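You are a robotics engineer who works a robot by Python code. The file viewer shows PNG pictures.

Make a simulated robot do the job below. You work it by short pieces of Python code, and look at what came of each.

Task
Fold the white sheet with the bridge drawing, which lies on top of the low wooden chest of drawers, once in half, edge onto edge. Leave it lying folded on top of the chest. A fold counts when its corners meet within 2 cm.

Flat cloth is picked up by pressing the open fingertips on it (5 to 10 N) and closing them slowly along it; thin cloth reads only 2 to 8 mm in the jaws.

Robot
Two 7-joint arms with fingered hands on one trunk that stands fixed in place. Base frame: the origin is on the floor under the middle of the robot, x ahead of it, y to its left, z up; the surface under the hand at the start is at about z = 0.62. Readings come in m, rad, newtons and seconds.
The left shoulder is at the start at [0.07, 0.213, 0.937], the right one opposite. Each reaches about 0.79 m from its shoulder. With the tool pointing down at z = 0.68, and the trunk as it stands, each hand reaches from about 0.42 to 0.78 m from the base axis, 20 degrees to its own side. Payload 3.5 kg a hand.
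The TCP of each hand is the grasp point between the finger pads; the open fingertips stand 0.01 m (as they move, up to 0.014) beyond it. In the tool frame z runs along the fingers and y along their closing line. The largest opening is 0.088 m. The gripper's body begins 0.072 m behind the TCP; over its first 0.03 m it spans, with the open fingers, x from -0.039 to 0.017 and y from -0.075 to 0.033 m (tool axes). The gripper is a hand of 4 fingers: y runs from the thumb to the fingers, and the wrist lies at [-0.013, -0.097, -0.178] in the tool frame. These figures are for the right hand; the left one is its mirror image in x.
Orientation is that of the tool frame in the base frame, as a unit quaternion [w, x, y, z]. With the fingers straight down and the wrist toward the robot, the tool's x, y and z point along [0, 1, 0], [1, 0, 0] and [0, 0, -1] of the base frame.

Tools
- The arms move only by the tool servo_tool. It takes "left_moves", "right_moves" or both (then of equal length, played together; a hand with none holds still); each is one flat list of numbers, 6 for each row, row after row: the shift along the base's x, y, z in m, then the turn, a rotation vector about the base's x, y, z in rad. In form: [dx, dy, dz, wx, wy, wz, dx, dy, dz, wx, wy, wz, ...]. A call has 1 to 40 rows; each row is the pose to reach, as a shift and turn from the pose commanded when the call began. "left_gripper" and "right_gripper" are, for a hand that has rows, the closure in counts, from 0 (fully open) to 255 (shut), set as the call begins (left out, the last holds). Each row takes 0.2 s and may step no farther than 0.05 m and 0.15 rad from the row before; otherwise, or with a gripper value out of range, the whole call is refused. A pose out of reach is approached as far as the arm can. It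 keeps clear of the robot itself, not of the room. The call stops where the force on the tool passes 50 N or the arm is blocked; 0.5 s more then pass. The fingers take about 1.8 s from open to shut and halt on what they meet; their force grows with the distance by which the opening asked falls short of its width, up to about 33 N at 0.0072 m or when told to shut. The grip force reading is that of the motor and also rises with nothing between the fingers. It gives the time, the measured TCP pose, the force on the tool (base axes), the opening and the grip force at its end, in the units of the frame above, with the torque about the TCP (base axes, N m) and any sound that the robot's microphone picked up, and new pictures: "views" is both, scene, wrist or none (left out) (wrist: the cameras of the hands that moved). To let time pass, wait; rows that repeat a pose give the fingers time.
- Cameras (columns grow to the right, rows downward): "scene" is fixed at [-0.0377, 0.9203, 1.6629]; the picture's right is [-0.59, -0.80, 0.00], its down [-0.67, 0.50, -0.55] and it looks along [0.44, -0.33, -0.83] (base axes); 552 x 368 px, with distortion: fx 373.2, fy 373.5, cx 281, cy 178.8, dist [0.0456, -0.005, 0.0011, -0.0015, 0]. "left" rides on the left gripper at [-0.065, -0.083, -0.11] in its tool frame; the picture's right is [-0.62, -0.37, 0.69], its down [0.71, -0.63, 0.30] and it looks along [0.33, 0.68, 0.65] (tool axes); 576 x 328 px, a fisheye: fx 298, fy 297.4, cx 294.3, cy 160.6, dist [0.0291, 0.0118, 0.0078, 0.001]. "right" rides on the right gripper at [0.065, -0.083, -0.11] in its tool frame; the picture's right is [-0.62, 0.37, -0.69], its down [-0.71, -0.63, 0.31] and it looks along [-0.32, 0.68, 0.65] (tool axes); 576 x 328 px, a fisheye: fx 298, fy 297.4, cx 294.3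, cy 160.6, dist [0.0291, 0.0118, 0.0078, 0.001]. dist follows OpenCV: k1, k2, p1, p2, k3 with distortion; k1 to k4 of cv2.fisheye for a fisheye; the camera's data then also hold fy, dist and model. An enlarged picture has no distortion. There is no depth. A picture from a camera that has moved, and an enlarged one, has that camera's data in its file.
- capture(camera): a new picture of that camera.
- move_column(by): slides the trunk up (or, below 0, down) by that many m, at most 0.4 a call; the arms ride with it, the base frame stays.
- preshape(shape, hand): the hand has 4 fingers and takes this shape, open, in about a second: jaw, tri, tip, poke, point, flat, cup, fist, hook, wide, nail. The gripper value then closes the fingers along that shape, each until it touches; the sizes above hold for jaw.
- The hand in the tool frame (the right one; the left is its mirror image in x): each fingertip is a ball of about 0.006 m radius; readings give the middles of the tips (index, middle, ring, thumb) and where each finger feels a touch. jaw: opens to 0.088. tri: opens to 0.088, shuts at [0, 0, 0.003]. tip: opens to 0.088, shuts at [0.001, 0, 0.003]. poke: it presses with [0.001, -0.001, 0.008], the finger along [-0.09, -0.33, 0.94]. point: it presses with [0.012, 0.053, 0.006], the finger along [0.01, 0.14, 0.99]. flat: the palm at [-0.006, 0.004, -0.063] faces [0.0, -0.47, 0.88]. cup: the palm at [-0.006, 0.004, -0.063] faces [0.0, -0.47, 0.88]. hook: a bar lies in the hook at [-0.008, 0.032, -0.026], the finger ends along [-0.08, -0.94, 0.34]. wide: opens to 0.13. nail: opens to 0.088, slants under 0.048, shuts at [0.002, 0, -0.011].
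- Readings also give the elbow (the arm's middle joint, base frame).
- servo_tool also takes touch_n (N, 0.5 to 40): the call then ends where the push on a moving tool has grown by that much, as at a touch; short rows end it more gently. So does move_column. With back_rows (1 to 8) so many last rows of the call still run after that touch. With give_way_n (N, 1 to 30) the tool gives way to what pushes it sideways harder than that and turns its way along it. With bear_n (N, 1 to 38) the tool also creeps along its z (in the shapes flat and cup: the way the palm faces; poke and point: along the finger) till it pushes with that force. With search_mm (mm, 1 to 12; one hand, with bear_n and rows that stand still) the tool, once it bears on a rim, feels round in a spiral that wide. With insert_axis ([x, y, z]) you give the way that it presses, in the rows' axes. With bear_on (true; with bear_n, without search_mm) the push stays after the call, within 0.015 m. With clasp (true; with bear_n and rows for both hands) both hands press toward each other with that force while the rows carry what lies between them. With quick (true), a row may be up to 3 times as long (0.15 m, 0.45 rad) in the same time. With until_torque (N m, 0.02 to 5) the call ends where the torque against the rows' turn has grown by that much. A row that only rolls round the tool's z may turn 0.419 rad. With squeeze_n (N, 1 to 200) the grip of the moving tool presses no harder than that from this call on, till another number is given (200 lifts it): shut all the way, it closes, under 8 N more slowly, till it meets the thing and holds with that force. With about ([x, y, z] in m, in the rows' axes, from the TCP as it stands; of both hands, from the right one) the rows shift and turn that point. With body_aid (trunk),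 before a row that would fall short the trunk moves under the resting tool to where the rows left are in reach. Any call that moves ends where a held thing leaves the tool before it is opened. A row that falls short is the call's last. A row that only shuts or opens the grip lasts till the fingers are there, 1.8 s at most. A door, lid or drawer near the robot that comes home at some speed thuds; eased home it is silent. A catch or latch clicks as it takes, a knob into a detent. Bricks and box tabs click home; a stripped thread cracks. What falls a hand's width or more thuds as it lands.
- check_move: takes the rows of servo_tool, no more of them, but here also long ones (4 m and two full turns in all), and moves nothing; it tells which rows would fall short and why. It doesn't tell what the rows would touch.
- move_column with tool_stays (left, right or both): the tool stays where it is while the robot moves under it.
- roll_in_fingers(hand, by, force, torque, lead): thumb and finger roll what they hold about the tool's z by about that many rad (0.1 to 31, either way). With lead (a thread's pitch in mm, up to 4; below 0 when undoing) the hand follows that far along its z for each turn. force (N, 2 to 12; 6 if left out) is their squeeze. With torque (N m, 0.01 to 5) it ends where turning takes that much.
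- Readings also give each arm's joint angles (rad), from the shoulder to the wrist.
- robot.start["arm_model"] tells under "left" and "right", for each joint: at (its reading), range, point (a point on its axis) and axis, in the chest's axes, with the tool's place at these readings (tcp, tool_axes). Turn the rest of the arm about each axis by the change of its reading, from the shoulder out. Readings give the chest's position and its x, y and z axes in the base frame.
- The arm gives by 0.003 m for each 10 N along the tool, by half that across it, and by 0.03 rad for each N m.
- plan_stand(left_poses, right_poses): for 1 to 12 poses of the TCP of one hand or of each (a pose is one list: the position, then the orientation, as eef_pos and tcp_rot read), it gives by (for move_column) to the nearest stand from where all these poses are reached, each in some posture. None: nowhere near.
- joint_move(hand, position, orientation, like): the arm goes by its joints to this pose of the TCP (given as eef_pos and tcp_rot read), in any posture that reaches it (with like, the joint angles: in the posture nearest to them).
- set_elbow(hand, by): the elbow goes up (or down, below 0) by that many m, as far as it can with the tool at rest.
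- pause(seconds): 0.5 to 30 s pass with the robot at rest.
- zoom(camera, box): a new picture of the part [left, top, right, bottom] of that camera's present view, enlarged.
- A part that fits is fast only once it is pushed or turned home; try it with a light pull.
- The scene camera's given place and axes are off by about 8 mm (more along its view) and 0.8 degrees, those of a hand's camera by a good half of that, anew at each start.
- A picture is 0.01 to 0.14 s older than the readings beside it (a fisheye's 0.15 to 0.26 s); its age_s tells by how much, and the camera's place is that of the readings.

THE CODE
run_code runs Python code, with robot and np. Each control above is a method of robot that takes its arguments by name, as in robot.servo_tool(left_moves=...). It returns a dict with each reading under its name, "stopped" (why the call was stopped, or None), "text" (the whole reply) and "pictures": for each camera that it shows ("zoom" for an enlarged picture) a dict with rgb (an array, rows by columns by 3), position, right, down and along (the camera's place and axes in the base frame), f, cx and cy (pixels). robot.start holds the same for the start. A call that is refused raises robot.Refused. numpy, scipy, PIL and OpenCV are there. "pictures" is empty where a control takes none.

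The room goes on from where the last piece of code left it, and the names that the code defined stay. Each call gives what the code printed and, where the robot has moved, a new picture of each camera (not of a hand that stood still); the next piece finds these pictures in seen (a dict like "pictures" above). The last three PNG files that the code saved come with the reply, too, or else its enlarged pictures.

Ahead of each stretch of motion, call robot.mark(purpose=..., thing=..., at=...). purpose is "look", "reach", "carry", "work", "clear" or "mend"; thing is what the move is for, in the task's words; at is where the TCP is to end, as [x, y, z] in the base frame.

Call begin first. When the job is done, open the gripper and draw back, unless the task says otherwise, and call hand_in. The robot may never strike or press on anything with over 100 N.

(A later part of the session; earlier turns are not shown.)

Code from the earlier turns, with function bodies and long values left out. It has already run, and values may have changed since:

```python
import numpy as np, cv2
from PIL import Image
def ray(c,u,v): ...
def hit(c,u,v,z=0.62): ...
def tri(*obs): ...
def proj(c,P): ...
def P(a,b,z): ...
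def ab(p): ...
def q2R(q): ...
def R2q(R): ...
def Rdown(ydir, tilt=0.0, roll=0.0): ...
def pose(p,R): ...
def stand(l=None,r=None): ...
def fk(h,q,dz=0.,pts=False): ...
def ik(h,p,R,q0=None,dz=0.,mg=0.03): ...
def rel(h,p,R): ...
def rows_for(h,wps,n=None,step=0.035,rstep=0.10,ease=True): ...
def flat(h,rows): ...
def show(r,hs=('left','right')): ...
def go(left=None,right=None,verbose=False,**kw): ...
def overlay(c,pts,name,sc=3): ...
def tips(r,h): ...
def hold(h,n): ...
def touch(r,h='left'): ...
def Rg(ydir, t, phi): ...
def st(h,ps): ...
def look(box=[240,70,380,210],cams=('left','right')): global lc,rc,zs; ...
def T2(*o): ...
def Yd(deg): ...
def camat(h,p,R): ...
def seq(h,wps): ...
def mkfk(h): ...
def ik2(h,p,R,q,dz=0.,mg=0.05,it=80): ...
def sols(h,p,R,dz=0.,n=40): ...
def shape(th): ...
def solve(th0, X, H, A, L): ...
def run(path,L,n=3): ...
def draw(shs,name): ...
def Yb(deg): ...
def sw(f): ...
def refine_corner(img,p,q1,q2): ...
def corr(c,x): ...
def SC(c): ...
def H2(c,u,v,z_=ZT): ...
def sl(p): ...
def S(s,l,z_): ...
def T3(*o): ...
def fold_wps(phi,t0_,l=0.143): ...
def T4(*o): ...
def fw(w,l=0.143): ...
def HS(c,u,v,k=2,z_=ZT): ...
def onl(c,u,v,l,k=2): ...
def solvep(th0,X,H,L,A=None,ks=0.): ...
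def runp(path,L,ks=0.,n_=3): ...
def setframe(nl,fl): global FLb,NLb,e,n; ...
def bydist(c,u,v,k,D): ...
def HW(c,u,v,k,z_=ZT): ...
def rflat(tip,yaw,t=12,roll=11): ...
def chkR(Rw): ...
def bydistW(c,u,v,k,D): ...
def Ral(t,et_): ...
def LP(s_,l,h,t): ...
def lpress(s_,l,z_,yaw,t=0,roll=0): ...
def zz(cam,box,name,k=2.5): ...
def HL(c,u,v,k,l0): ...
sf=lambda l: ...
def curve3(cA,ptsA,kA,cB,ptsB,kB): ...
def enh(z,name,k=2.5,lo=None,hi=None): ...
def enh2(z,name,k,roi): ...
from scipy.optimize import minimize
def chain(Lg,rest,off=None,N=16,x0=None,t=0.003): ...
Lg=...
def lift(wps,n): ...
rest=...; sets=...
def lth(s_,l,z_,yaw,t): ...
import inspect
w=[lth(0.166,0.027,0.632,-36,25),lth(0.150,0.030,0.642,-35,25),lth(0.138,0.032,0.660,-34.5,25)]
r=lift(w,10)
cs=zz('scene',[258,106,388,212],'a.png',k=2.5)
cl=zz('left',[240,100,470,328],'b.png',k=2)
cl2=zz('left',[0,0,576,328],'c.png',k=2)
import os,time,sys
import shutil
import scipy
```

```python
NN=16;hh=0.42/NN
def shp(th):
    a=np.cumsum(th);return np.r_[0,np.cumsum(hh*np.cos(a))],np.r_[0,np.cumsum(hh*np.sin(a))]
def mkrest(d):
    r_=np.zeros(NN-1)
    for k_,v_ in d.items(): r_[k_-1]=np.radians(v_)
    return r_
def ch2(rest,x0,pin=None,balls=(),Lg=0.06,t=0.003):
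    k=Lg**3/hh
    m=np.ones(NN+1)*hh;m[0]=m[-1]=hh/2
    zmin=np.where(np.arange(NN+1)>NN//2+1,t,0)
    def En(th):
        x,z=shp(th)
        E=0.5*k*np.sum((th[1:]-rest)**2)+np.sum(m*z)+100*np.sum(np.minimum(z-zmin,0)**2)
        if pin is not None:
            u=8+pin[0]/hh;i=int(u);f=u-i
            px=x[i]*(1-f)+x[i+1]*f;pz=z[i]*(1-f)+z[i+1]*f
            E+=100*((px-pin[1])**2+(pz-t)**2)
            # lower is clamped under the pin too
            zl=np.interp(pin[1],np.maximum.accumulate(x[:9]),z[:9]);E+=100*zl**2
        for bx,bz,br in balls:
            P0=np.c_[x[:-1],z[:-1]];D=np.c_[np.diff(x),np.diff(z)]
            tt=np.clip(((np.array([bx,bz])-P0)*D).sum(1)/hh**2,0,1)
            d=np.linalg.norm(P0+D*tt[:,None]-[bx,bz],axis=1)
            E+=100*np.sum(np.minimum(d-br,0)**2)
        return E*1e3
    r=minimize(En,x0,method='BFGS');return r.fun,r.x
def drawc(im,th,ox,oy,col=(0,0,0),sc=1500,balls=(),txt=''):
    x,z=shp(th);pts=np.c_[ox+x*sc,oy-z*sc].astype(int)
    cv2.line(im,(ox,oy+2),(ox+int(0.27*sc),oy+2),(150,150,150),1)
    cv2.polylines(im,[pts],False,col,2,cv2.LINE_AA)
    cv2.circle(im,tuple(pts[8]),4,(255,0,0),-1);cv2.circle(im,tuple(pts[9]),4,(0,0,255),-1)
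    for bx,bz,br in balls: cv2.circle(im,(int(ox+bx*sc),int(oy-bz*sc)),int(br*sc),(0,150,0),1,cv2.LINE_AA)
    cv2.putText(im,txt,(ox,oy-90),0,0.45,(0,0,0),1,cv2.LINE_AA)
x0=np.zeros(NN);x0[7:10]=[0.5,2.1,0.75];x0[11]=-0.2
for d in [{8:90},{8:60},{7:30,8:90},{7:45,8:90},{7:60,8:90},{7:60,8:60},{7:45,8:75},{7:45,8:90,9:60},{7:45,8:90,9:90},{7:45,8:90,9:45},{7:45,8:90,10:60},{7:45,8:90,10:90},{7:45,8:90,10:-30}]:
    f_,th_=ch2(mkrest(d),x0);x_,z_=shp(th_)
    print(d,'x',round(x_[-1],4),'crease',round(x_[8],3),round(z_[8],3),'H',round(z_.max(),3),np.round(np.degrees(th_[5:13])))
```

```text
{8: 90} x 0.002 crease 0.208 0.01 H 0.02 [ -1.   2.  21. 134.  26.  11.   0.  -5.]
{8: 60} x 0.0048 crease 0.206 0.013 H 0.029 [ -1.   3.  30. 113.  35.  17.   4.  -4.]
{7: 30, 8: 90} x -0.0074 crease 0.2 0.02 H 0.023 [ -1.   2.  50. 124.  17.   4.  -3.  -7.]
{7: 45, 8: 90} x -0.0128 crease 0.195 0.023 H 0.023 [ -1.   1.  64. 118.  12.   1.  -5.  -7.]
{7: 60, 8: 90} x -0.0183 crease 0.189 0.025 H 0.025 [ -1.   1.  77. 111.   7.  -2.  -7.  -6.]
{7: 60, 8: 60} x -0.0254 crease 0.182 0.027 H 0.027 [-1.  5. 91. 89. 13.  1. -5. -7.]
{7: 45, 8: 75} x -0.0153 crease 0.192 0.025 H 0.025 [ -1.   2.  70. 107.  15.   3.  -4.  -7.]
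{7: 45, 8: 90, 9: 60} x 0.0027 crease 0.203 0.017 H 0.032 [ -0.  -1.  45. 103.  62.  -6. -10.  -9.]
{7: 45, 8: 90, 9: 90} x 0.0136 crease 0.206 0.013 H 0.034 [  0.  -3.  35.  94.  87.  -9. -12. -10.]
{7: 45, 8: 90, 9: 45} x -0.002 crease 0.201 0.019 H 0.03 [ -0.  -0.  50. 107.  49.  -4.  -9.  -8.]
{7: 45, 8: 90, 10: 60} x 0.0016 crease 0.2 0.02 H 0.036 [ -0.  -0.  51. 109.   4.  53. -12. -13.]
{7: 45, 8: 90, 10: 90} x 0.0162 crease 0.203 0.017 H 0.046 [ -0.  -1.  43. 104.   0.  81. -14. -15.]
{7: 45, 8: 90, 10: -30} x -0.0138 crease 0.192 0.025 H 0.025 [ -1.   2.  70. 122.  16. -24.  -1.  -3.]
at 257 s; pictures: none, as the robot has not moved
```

```python
im=np.full((1000,1400,3),255,np.uint8)
row=0
for Lg_,d in [(0.08,{7:35,8:70}),(0.06,{7:45,8:70})]:
    rs=mkrest(d)
    f_,th0=ch2(rs,x0,Lg=Lg_);x_,z_=shp(th0);print(Lg_,d,x_[-1],x_[8],z_[8],z_.max())
    for mpt in (0.065,0.09,0.12,0.15):
        th_=th0.copy();col=0
        for offs in np.arange(-0.01,0.056,0.005):
            f_,th_=ch2(rs,th_,pin=(mpt,offs+0.21-mpt),Lg=Lg_)
            if abs(offs+0.01)<1e-4 or abs(offs-0.02)<1e-4 or abs(offs-0.05)<1e-4:
                drawc(im,th_,20+col*460,110+row*122,txt=f'Lg{Lg_} m{mpt} off{offs:.3f} '+str(np.round(np.degrees(th_[6:13])).astype(int)));col+=1
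        row+=1
Image.fromarray(im).save('a.png')
```

```text
0.08 {7: 35, 8: 70} -0.012476592735022694 0.19332229049275385 0.027921683968332868 0.034123754452156915
0.06 {7: 45, 8: 70} -0.01615701102070557 0.19094803123051923 0.025180325168015938 0.0261760729213371
at 257 s; pictures: a.png
```

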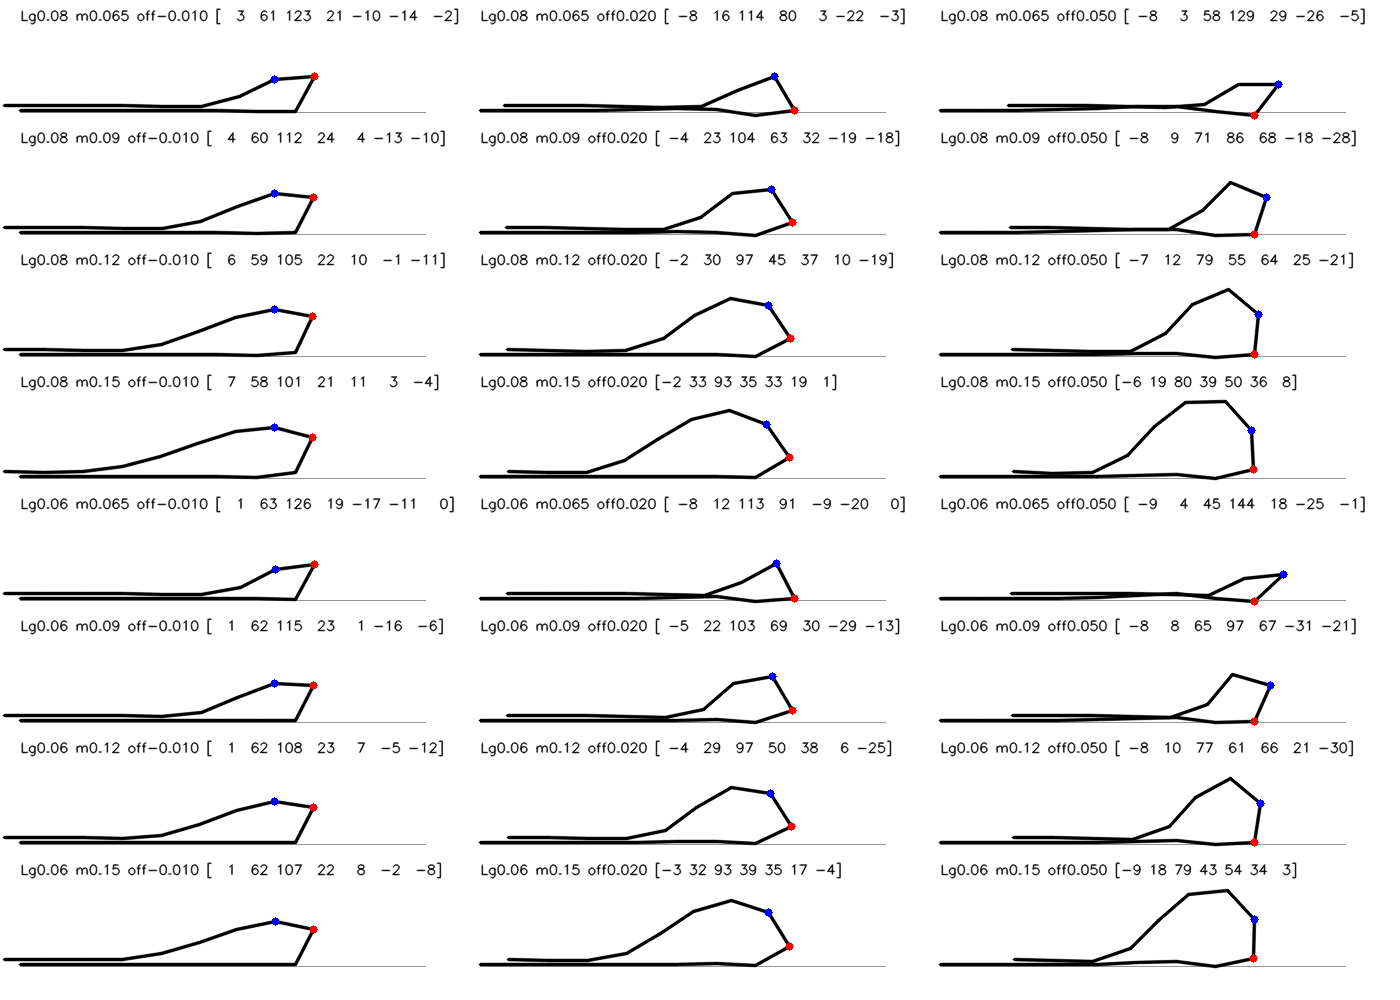

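```python
def SP(s_,l_):
    a=np.radians(7.4);return (0.038+s_*np.cos(a)+l_*np.sin(a),0.002-s_*np.sin(a)+l_*np.cos(a))
def PS(p):
    a=np.radians(7.4);d=np.array(p[:2])-[0.038,0.002];return np.round([d[0]*np.cos(a)-d[1]*np.sin(a),d[0]*np.sin(a)+d[1]*np.cos(a)]+list(p[2:]),4)
def rep(r):
    print(r['stopped'],'L',[PS(sl(t)) for t in tips(r,'left')],'R',[PS(sl(t)) for t in tips(r,'right')][1:3]);print([l for l in r['text'].split('\n') if 'ft_force' in l or 'mean' in l or 'press' in l or 'touch' in l])
w1=lth(*SP(0.108,0.045),0.640,-38,25);w2=lth(*SP(0.110,0.046),0.6295,-39,25)
w3=lth(*SP(0.128,0.047),0.6295,-39,25)
robot.mark(purpose='mend',thing='white sheet: roll the fold so the corners meet',at=list(w3[0]))
r=go(left=rows_for('left',[w1,w2],n=7));rep(r)
r=go(left=hold('left',2)+rows_for('left',[w3],n=6),bear_n=1.5,insert_axis=[0,0,-1]);rep(r)
cs=zz('scene',[258,106,388,212],'a.png',k=2.5)
cl=zz('left',[240,100,470,328],'b.png',k=2)
cl2=zz('left',[0,0,576,328],'c.png',k=2)
```

```text
t 259.1 stopped: None
left ab [0.1179 0.0042 0.6427] F [0.0, 0.2, 1.0] w 0.0433 g 0.1 q [1.981, 0.752, -0.218, 1.585, -1.1, -0.71, -1.623]
None L [array([0.1598, 0.0431, 0.6514]), array([0.1607, 0.0567, 0.6518]), array([0.158 , 0.0708, 0.6548]), array([0.1099, 0.0463, 0.629 ])] R [array([0.0171, 0.0059, 0.6244]), array([0.035 , 0.0154, 0.6241])]
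['left_ft_force: [0.0, 0.2, 1.0]', 'right_ft_force: [1.0, 0.2, 7.5]', 'right_still pressing with: 7']
t 261.3 stopped: None
left ab [ 0.1315 -0.0071  0.643 ] F [0.3, -0.1, 0.6] w 0.0438 g 0.1 q [1.986, 0.71, -0.211, 1.628, -1.08, -0.66, -1.637]
None L [array([0.1775, 0.0435, 0.6516]), array([0.1784, 0.0571, 0.652 ]), array([0.1757, 0.0712, 0.655 ]), array([0.1276, 0.0467, 0.6293])] R [array([0.0182, 0.0052, 0.6254]), array([0.0355, 0.0147, 0.6249])]
['left_ft_force: [0.3, -0.1, 0.6]', 'right_ft_force: [0.9, 1.0, 6.6]', 'right_still pressing with: 7']
at 264 s; pictures: scene, left, a.png, b.png, c.png
```

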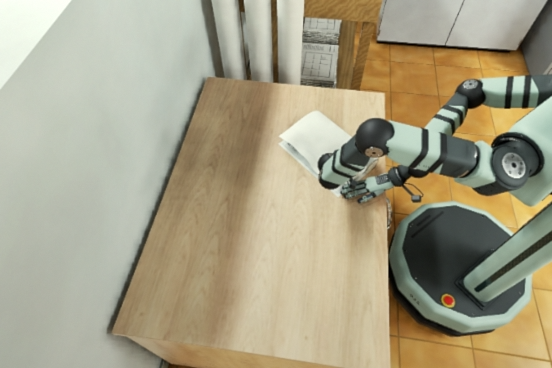

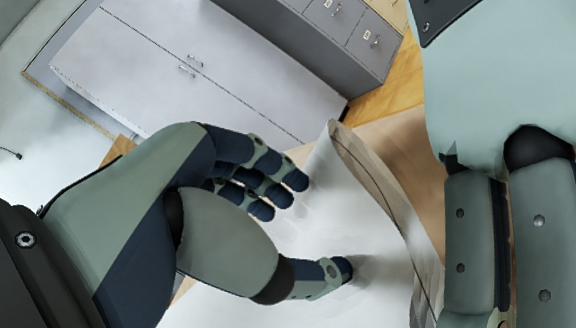

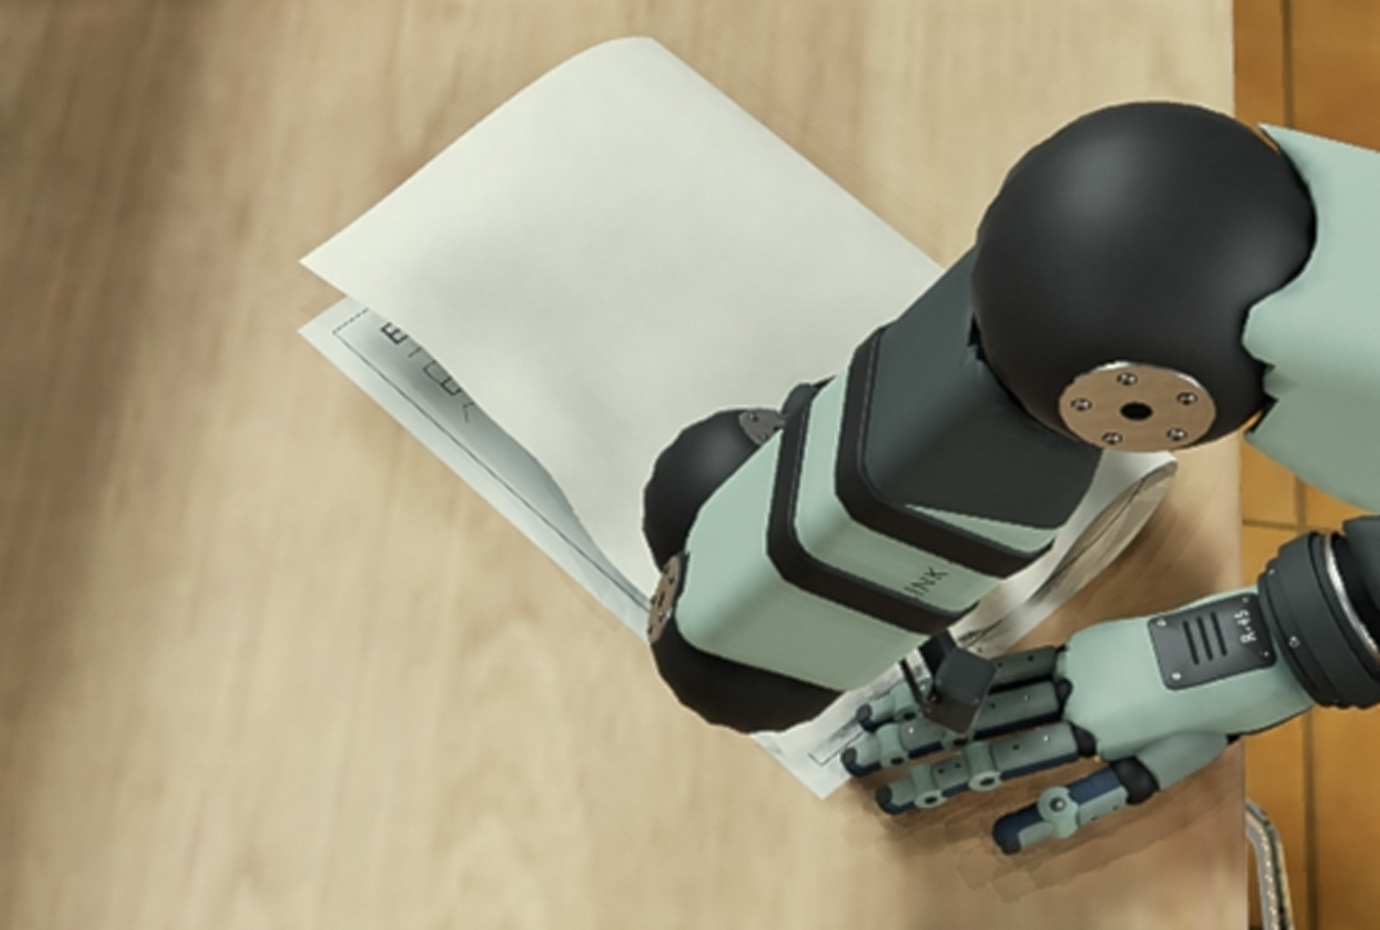

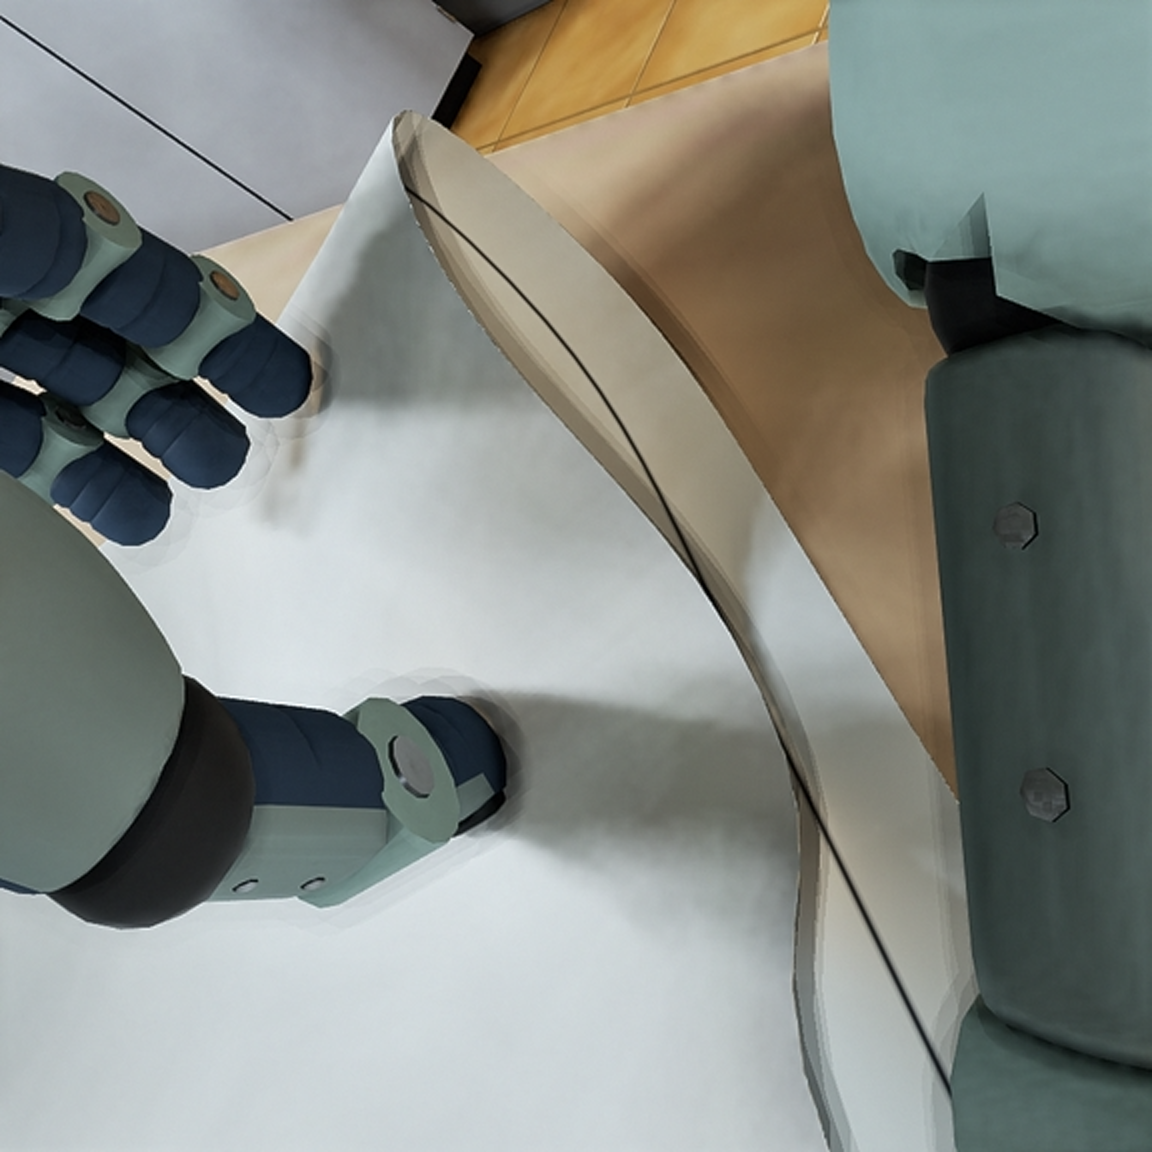

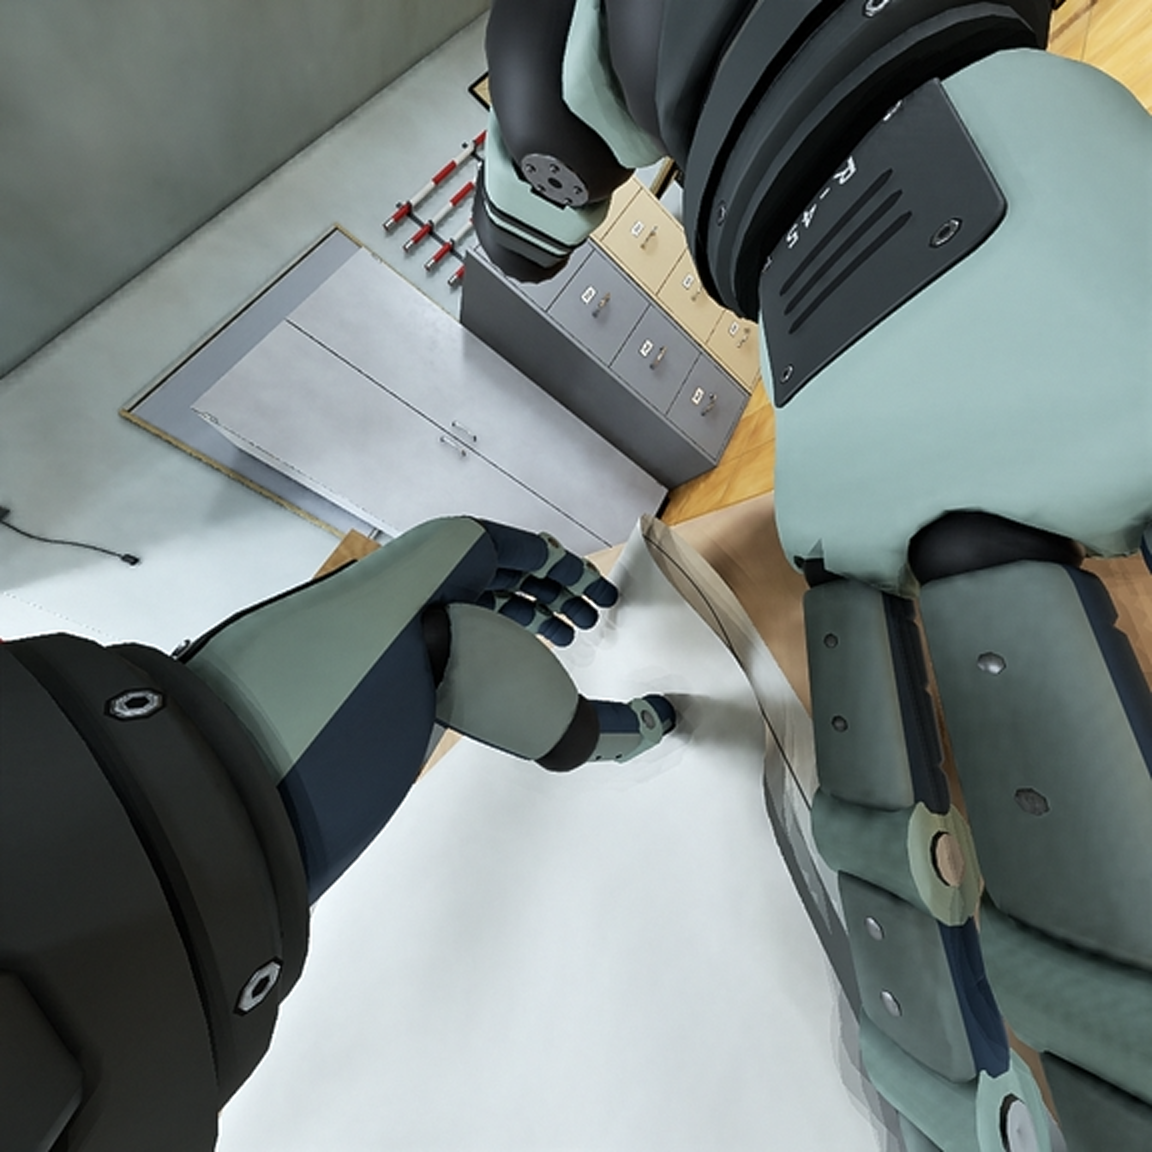

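```python
def HP(c,u,v,k,l0):
    d=ray(c,(u+0.5)/k-0.5,(v+0.5)/k-0.5);o=np.array(c['position'])
    if isinstance(d,tuple): o,d=d
    a=PS(sl(o));b=PS(sl(o+d*1.0))-a
    t=(l0-a[1])/b[1];return np.round(a+t*b,4)
print('far',PS(HS(SC(cs),299,330,2.5)),PS(HS(SC(cs),299,262,2.5,0.622)),'near',PS(HS(SC(cs),823,798,2.5)))
for uv in [(408,112),(470,140),(560,220),(660,335),(760,480),(860,640),(955,795)]:
    print('lower',uv,HP(cl,*uv,2,0.0),HP(cl,*uv,2,0.005),PS(HS(cl,*uv,2,0.619)))
for uv in [(395,135),(420,230),(500,355),(600,470),(700,590),(770,720),(797,850),(795,990),(830,1148)]:
    print('flap',uv,HP(cl,*uv,2,0.005),HP(cl,*uv,2,0.012),HP(cl,*uv,2,0.02))
print(PS(T4((SC(cs),1170,458,2.5),(cl,408,112,2))[0]),T4((SC(cs),1170,458,2.5),(cl,408,112,2))[1])
cs2=zz('scene',[340,145,385,185],'a.png',k=2.5)
cr=zz('right',[330,150,576,328],'c.png',k=2)
```

```text
far [0.0017 0.2959 0.618 ] [0.0233 0.3205 0.622 ] near [0.0003 0.0002 0.618 ]
lower (408, 112) [0.1544 0.     0.6667] [0.1799 0.005  0.658 ] [0.2941 0.0274 0.619 ]
lower (470, 140) [0.1635 0.     0.6557] [0.1909 0.005  0.6447] [0.255  0.0167 0.619 ]
lower (560, 220) [ 0.1586 -0.      0.643 ] [0.1849 0.005  0.6293] [0.2048 0.0088 0.619 ]
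lower (660, 335) [0.1422 0.     0.6338] [0.1651 0.005  0.6182] [0.164  0.0047 0.619 ]
lower (760, 480) [0.1196 0.     0.6311] [0.1378 0.005  0.615 ] [0.1332 0.0037 0.619 ]
lower (860, 640) [0.1001 0.     0.6311] [0.1142 0.005  0.6149] [0.1106 0.0037 0.619 ]
lower (955, 795) [0.0861 0.     0.6314] [0.0973 0.005  0.6153] [0.0947 0.0038 0.619 ]
flap (395, 135) [0.1647 0.005  0.6625] [0.1966 0.012  0.6515] [0.2332 0.02   0.6388]
flap (420, 230) [0.138  0.005  0.6636] [0.1635 0.012  0.6527] [0.1926 0.02   0.6404]
flap (500, 355) [0.121  0.005  0.6576] [0.1424 0.012  0.6453] [0.1669 0.02   0.6313]
flap (600, 470) [0.1118 0.005  0.649 ] [0.131  0.012  0.6347] [0.1529 0.02   0.6183]
flap (700, 590) [0.1028 0.005  0.6418] [0.1197 0.012  0.6257] [0.1392 0.02   0.6073]
flap (770, 720) [0.0907 0.005  0.6409] [0.1048 0.012  0.6245] [0.1209 0.02   0.6059]
flap (797, 850) [0.0787 0.005  0.6456] [0.0898 0.012  0.6304] [0.1026 0.02   0.613 ]
flap (795, 990) [0.068  0.005  0.6524] [0.0765 0.012  0.6388] [0.0863 0.02   0.6234]
flap (830, 1148) [0.0603 0.005  0.6549] [0.067  0.012  0.6419] [0.0747 0.02   0.6272]
[0.1905 0.0062 0.6541] [0.0009, 0.0009]
at 264 s; pictures: a.png, c.png
```

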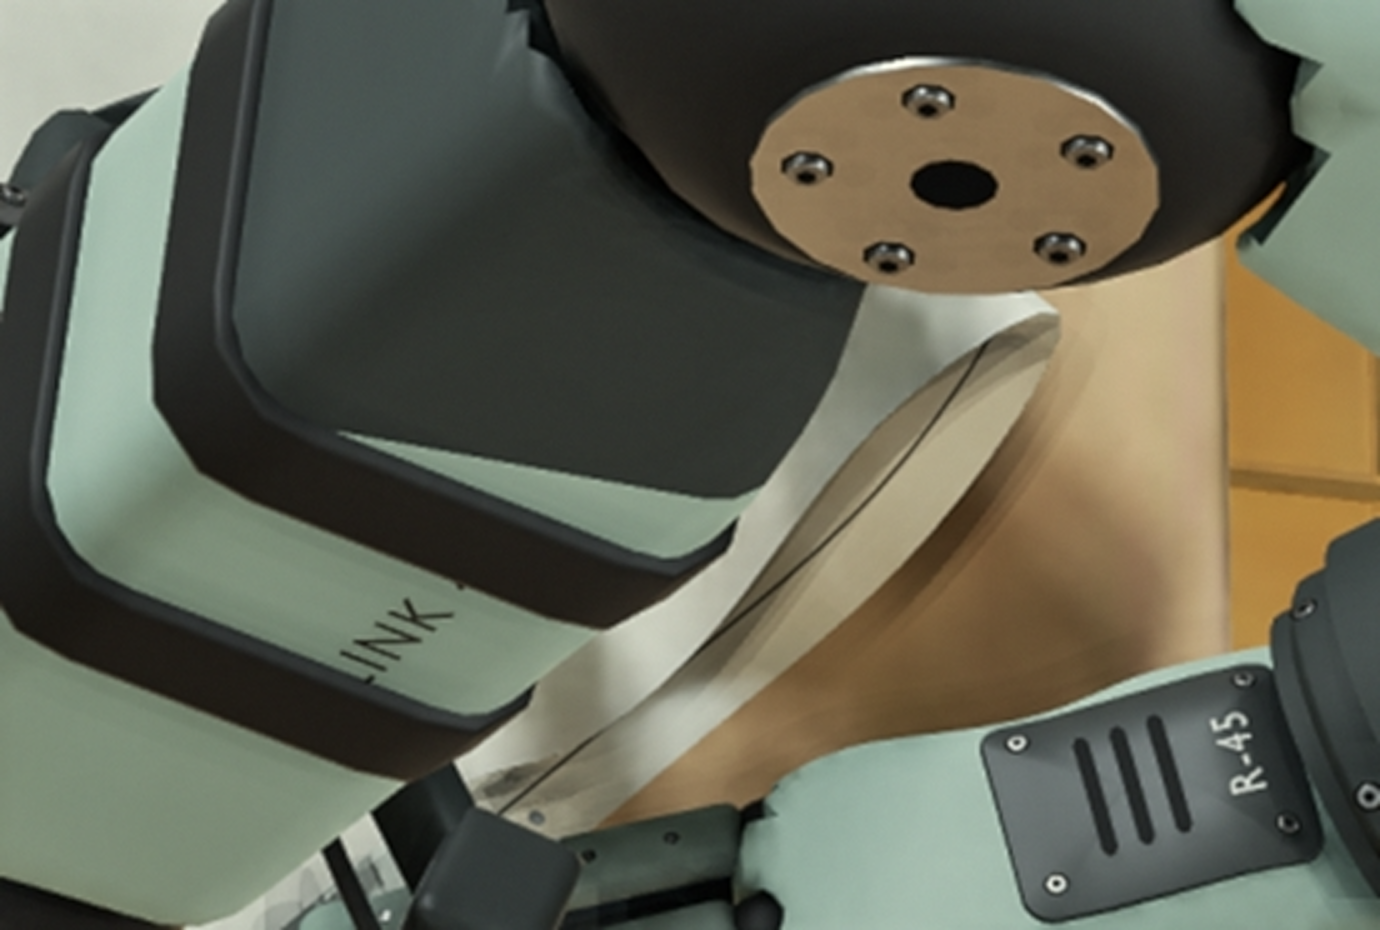

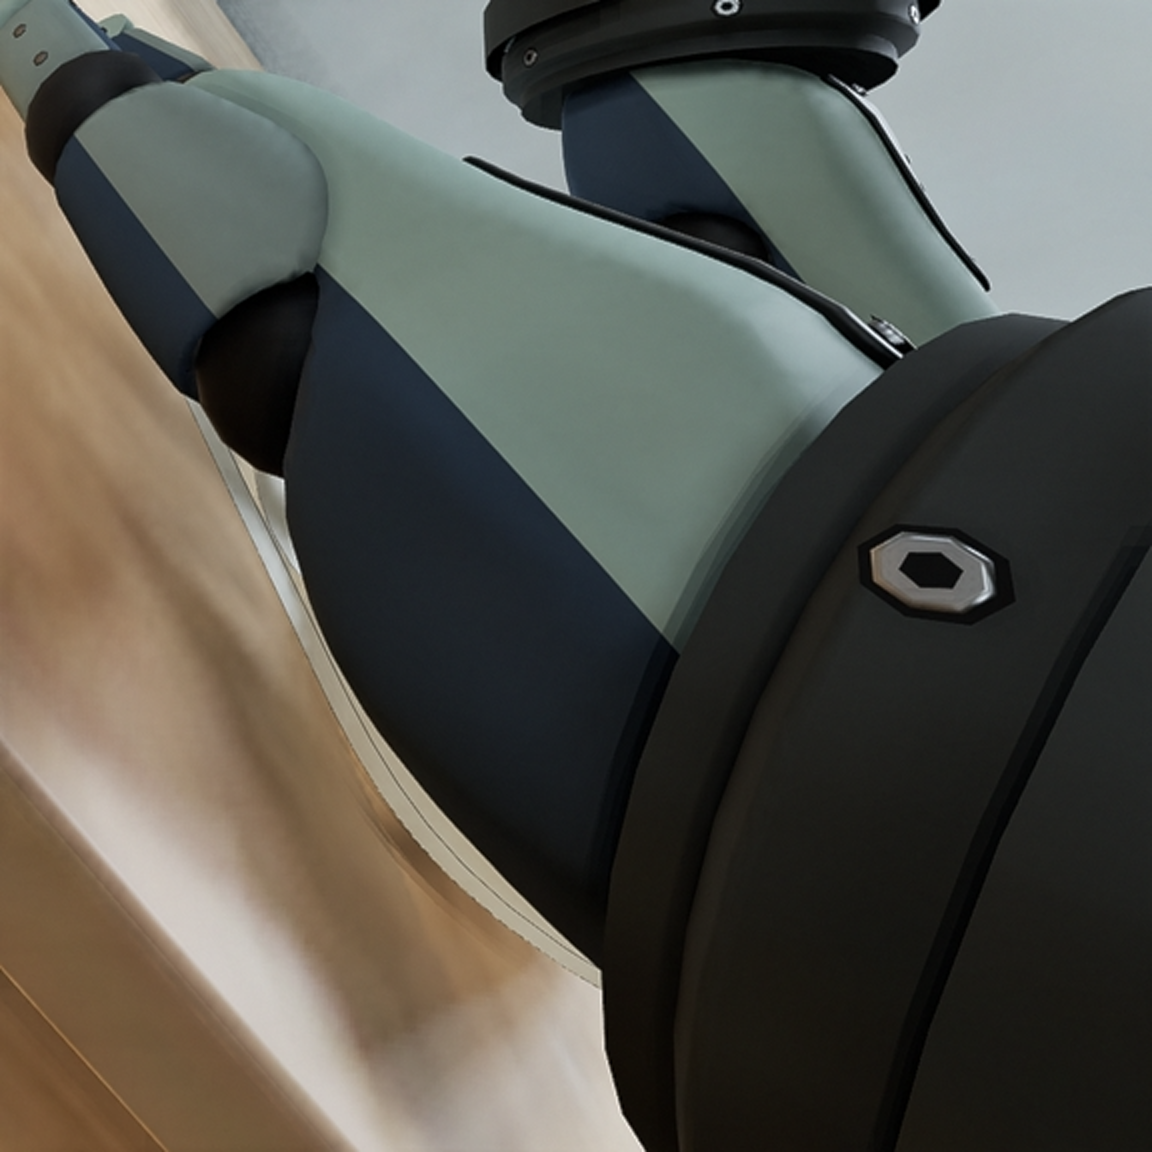

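```python
w3=lth(*SP(0.141,0.046),0.6285,-39,25)
robot.mark(purpose='mend',thing='white sheet: roll the fold so the corners meet',at=list(w3[0]))
r=go(left=hold('left',4)+rows_for('left',[w3],n=6),bear_n=3,insert_axis=[0,0,-1]);rep(r)
cs=zz('scene',[258,106,388,212],'a.png',k=2.5)
cl=zz('left',[240,100,470,328],'b.png',k=2)
cl2=zz('left',[0,0,576,328],'c.png',k=2)
```

```text
t 266.3 stopped: None
left ab [ 0.1406 -0.0179  0.6437] F [-0.4, 1.1, -0.6] w 0.0432 g 0.1 q [1.991, 0.681, -0.208, 1.665, -1.068, -0.623, -1.648]
None L [array([0.1915, 0.0414, 0.6524]), array([0.1923, 0.0551, 0.6528]), array([0.1896, 0.0691, 0.6558]), array([0.1416, 0.0444, 0.63  ])] R [array([0.0182, 0.0052, 0.6259]), array([0.0356, 0.0146, 0.6253])]
['left_ft_force: [-0.4, 1.1, -0.6]', 'right_ft_force: [1.0, -0.1, 8.1]', 'right_still pressing with: 7']
at 268 s; pictures: scene, left, a.png, b.png, c.png
```

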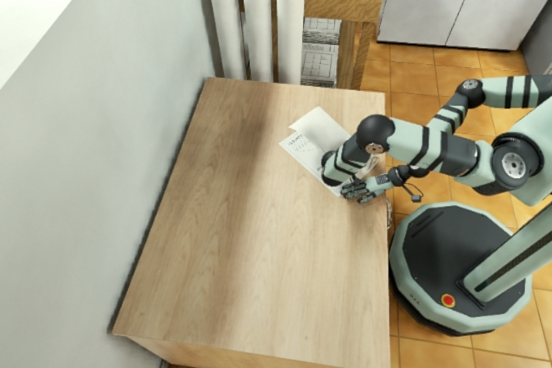

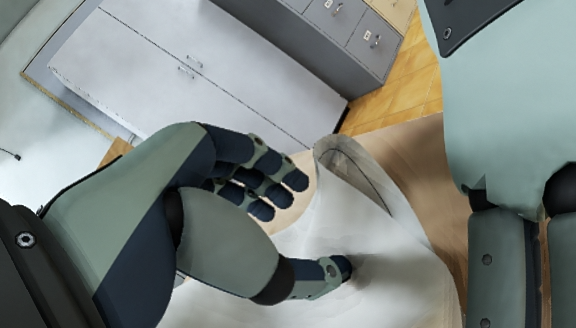

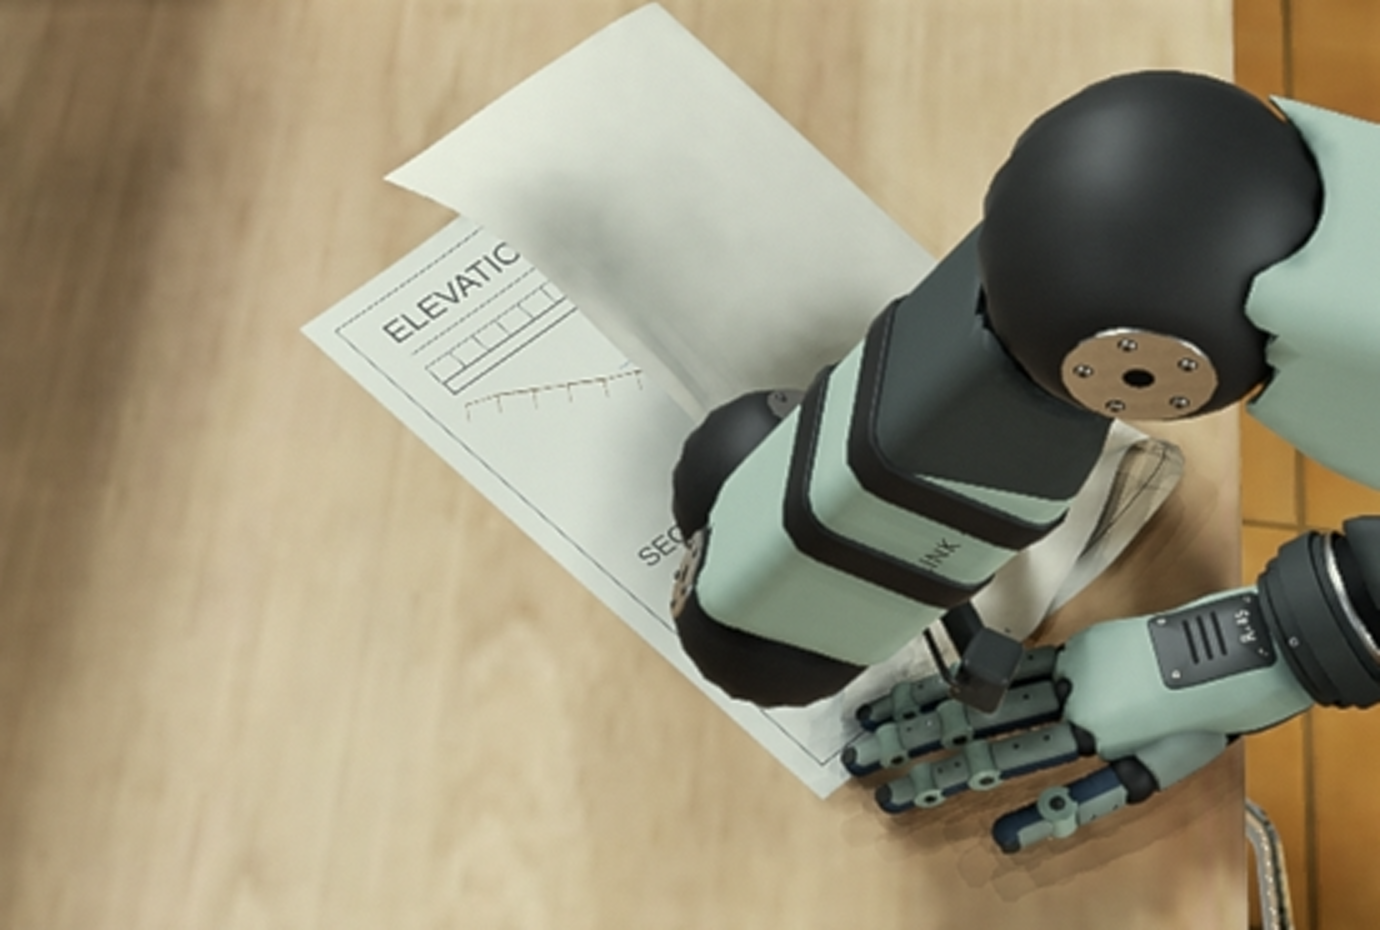

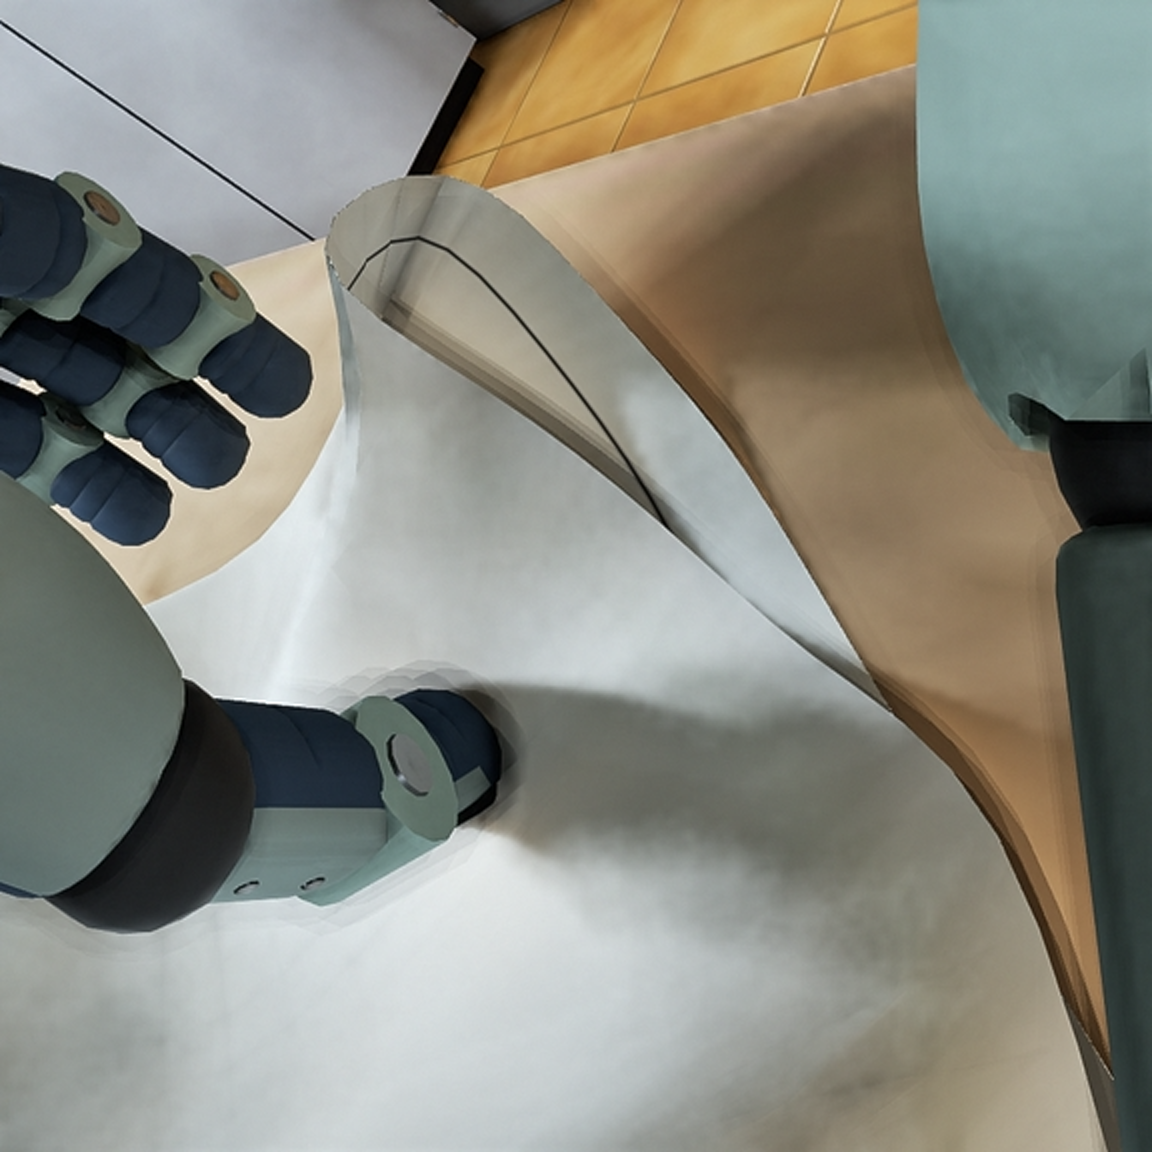

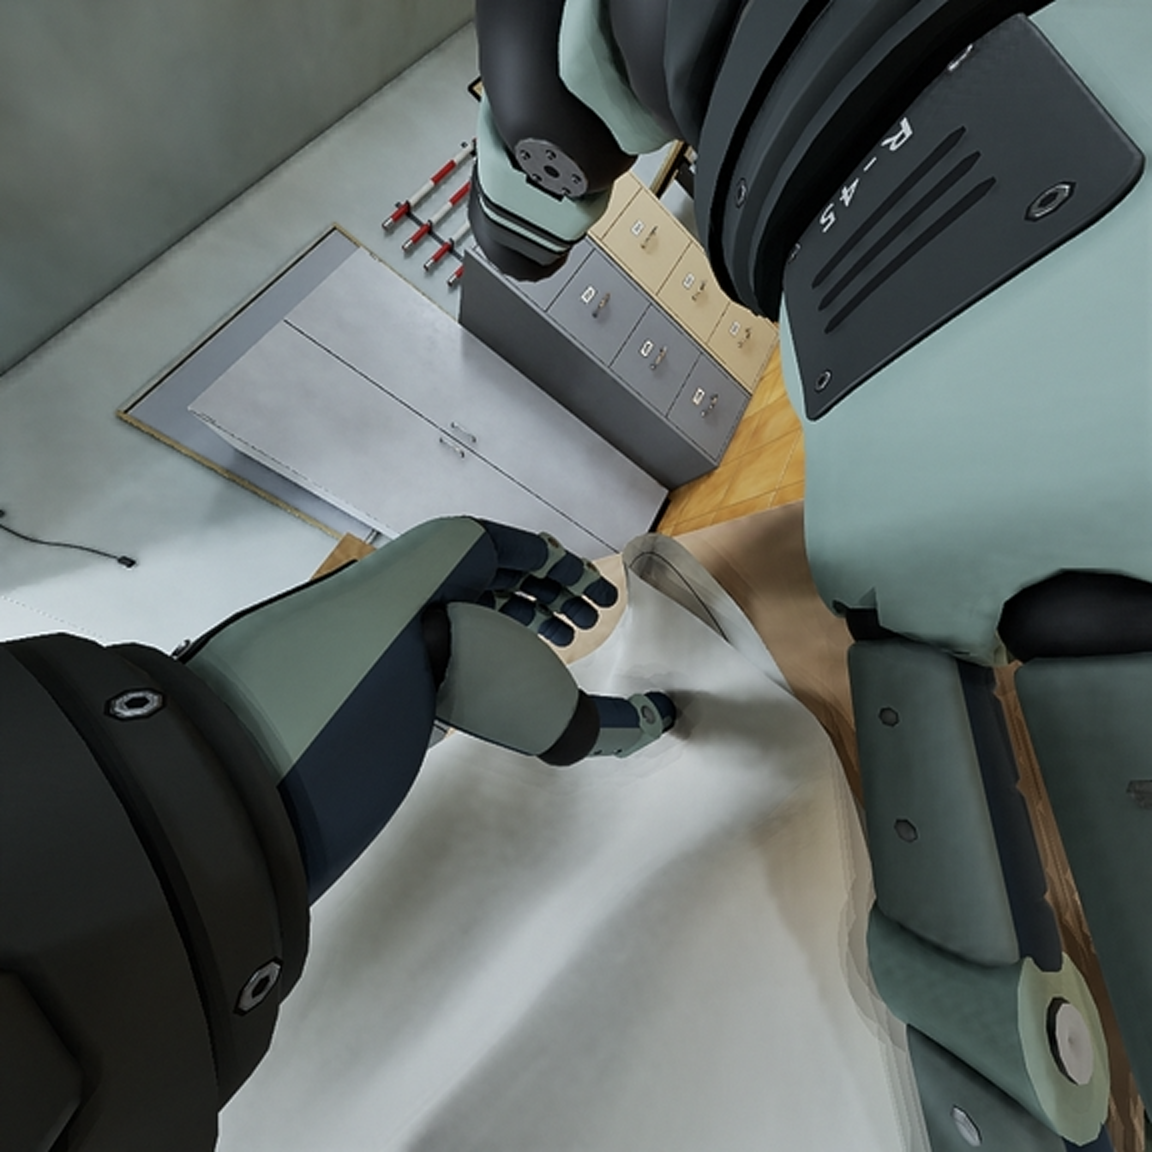

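```python
cs2=zz('scene',[340,145,385,185],'a.png',k=2.5)
cr=zz('right',[250,100,576,328],'c.png',k=2)
for uv in [(328,240),(370,190),(430,177),(490,195),(600,300),(740,460),(870,680)]:
    print('lower',uv,HP(cl,*uv,2,0.004),HP(cl,*uv,2,0.008),PS(HS(cl,*uv,2,0.619)))
for uv in [(340,275),(500,400),(670,530),(890,710),(1000,840),(1070,1010),(1110,1148)]:
    print('flap',uv,HP(cl,*uv,2,0.0),HP(cl,*uv,2,0.005),HP(cl,*uv,2,0.012))
r=robot.pause(seconds=0.5);rep(r)
```

```text
lower (328, 240) [0.1318 0.004  0.678 ] [0.1439 0.008  0.6737] [0.2952 0.058  0.619 ]
lower (370, 190) [0.1507 0.004  0.6714] [0.1655 0.008  0.666 ] [0.2964 0.0433 0.619 ]
lower (430, 177) [0.1696 0.004  0.6604] [0.1871 0.008  0.6535] [0.2749 0.028  0.619 ]
lower (490, 195) [0.1811 0.004  0.6487] [0.2003 0.008  0.6401] [0.2474 0.0178 0.619 ]
lower (600, 300) [0.1717 0.004  0.6337] [0.1895 0.008  0.6229] [0.1961 0.0095 0.619 ]
lower (740, 460) [0.1514 0.004  0.6206] [0.1663 0.008  0.608 ] [0.1533 0.0045 0.619 ]
lower (870, 680) [0.1202 0.004  0.6219] [0.1306 0.008  0.6094] [0.1226 0.0049 0.619 ]
flap (340, 275) [0.1154 0.     0.6818] [0.1296 0.005  0.6762] [0.1495 0.012  0.6684]
flap (500, 400) [0.1134 0.     0.6687] [0.1272 0.005  0.6603] [0.1465 0.012  0.6486]
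flap (670, 530) [0.1116 0.     0.6537] [0.125  0.005  0.6422] [0.1438 0.012  0.6261]
flap (890, 710) [0.1072 0.     0.634 ] [0.1197 0.005  0.6184] [0.1372 0.012  0.5965]
flap (1000, 840) [0.0995 0.     0.6288] [0.1103 0.005  0.6121] [0.1256 0.012  0.5886]
flap (1070, 1010) [0.0864 0.     0.6346] [0.0946 0.005  0.6191] [0.106  0.012  0.5973]
flap (1110, 1148) [0.0781 0.     0.64  ] [0.0845 0.005  0.6256] [0.0935 0.012  0.6055]
None L [array([0.1919, 0.0412, 0.6526]), array([0.1928, 0.0549, 0.653 ]), array([0.1901, 0.0689, 0.656 ]), array([0.1422, 0.0441, 0.6289])] R [array([0.0206, 0.0038, 0.6257]), array([0.0377, 0.0134, 0.6274])]
['left_ft_force: [0.2, 0.3, 1.6]', 'left_mean force: [-0.61, 0.14, 1.22]', 'right_ft_force: [0.5, -1.2, 9.8]', 'right_mean force: [-0.17, -2.31, 8.57]', 'right_still pressing with: 7', 'right_touch: [-, [-0.0081, 0.087, -0.01], -, -]']
at 268 s; pictures: scene, a.png, c.png
```

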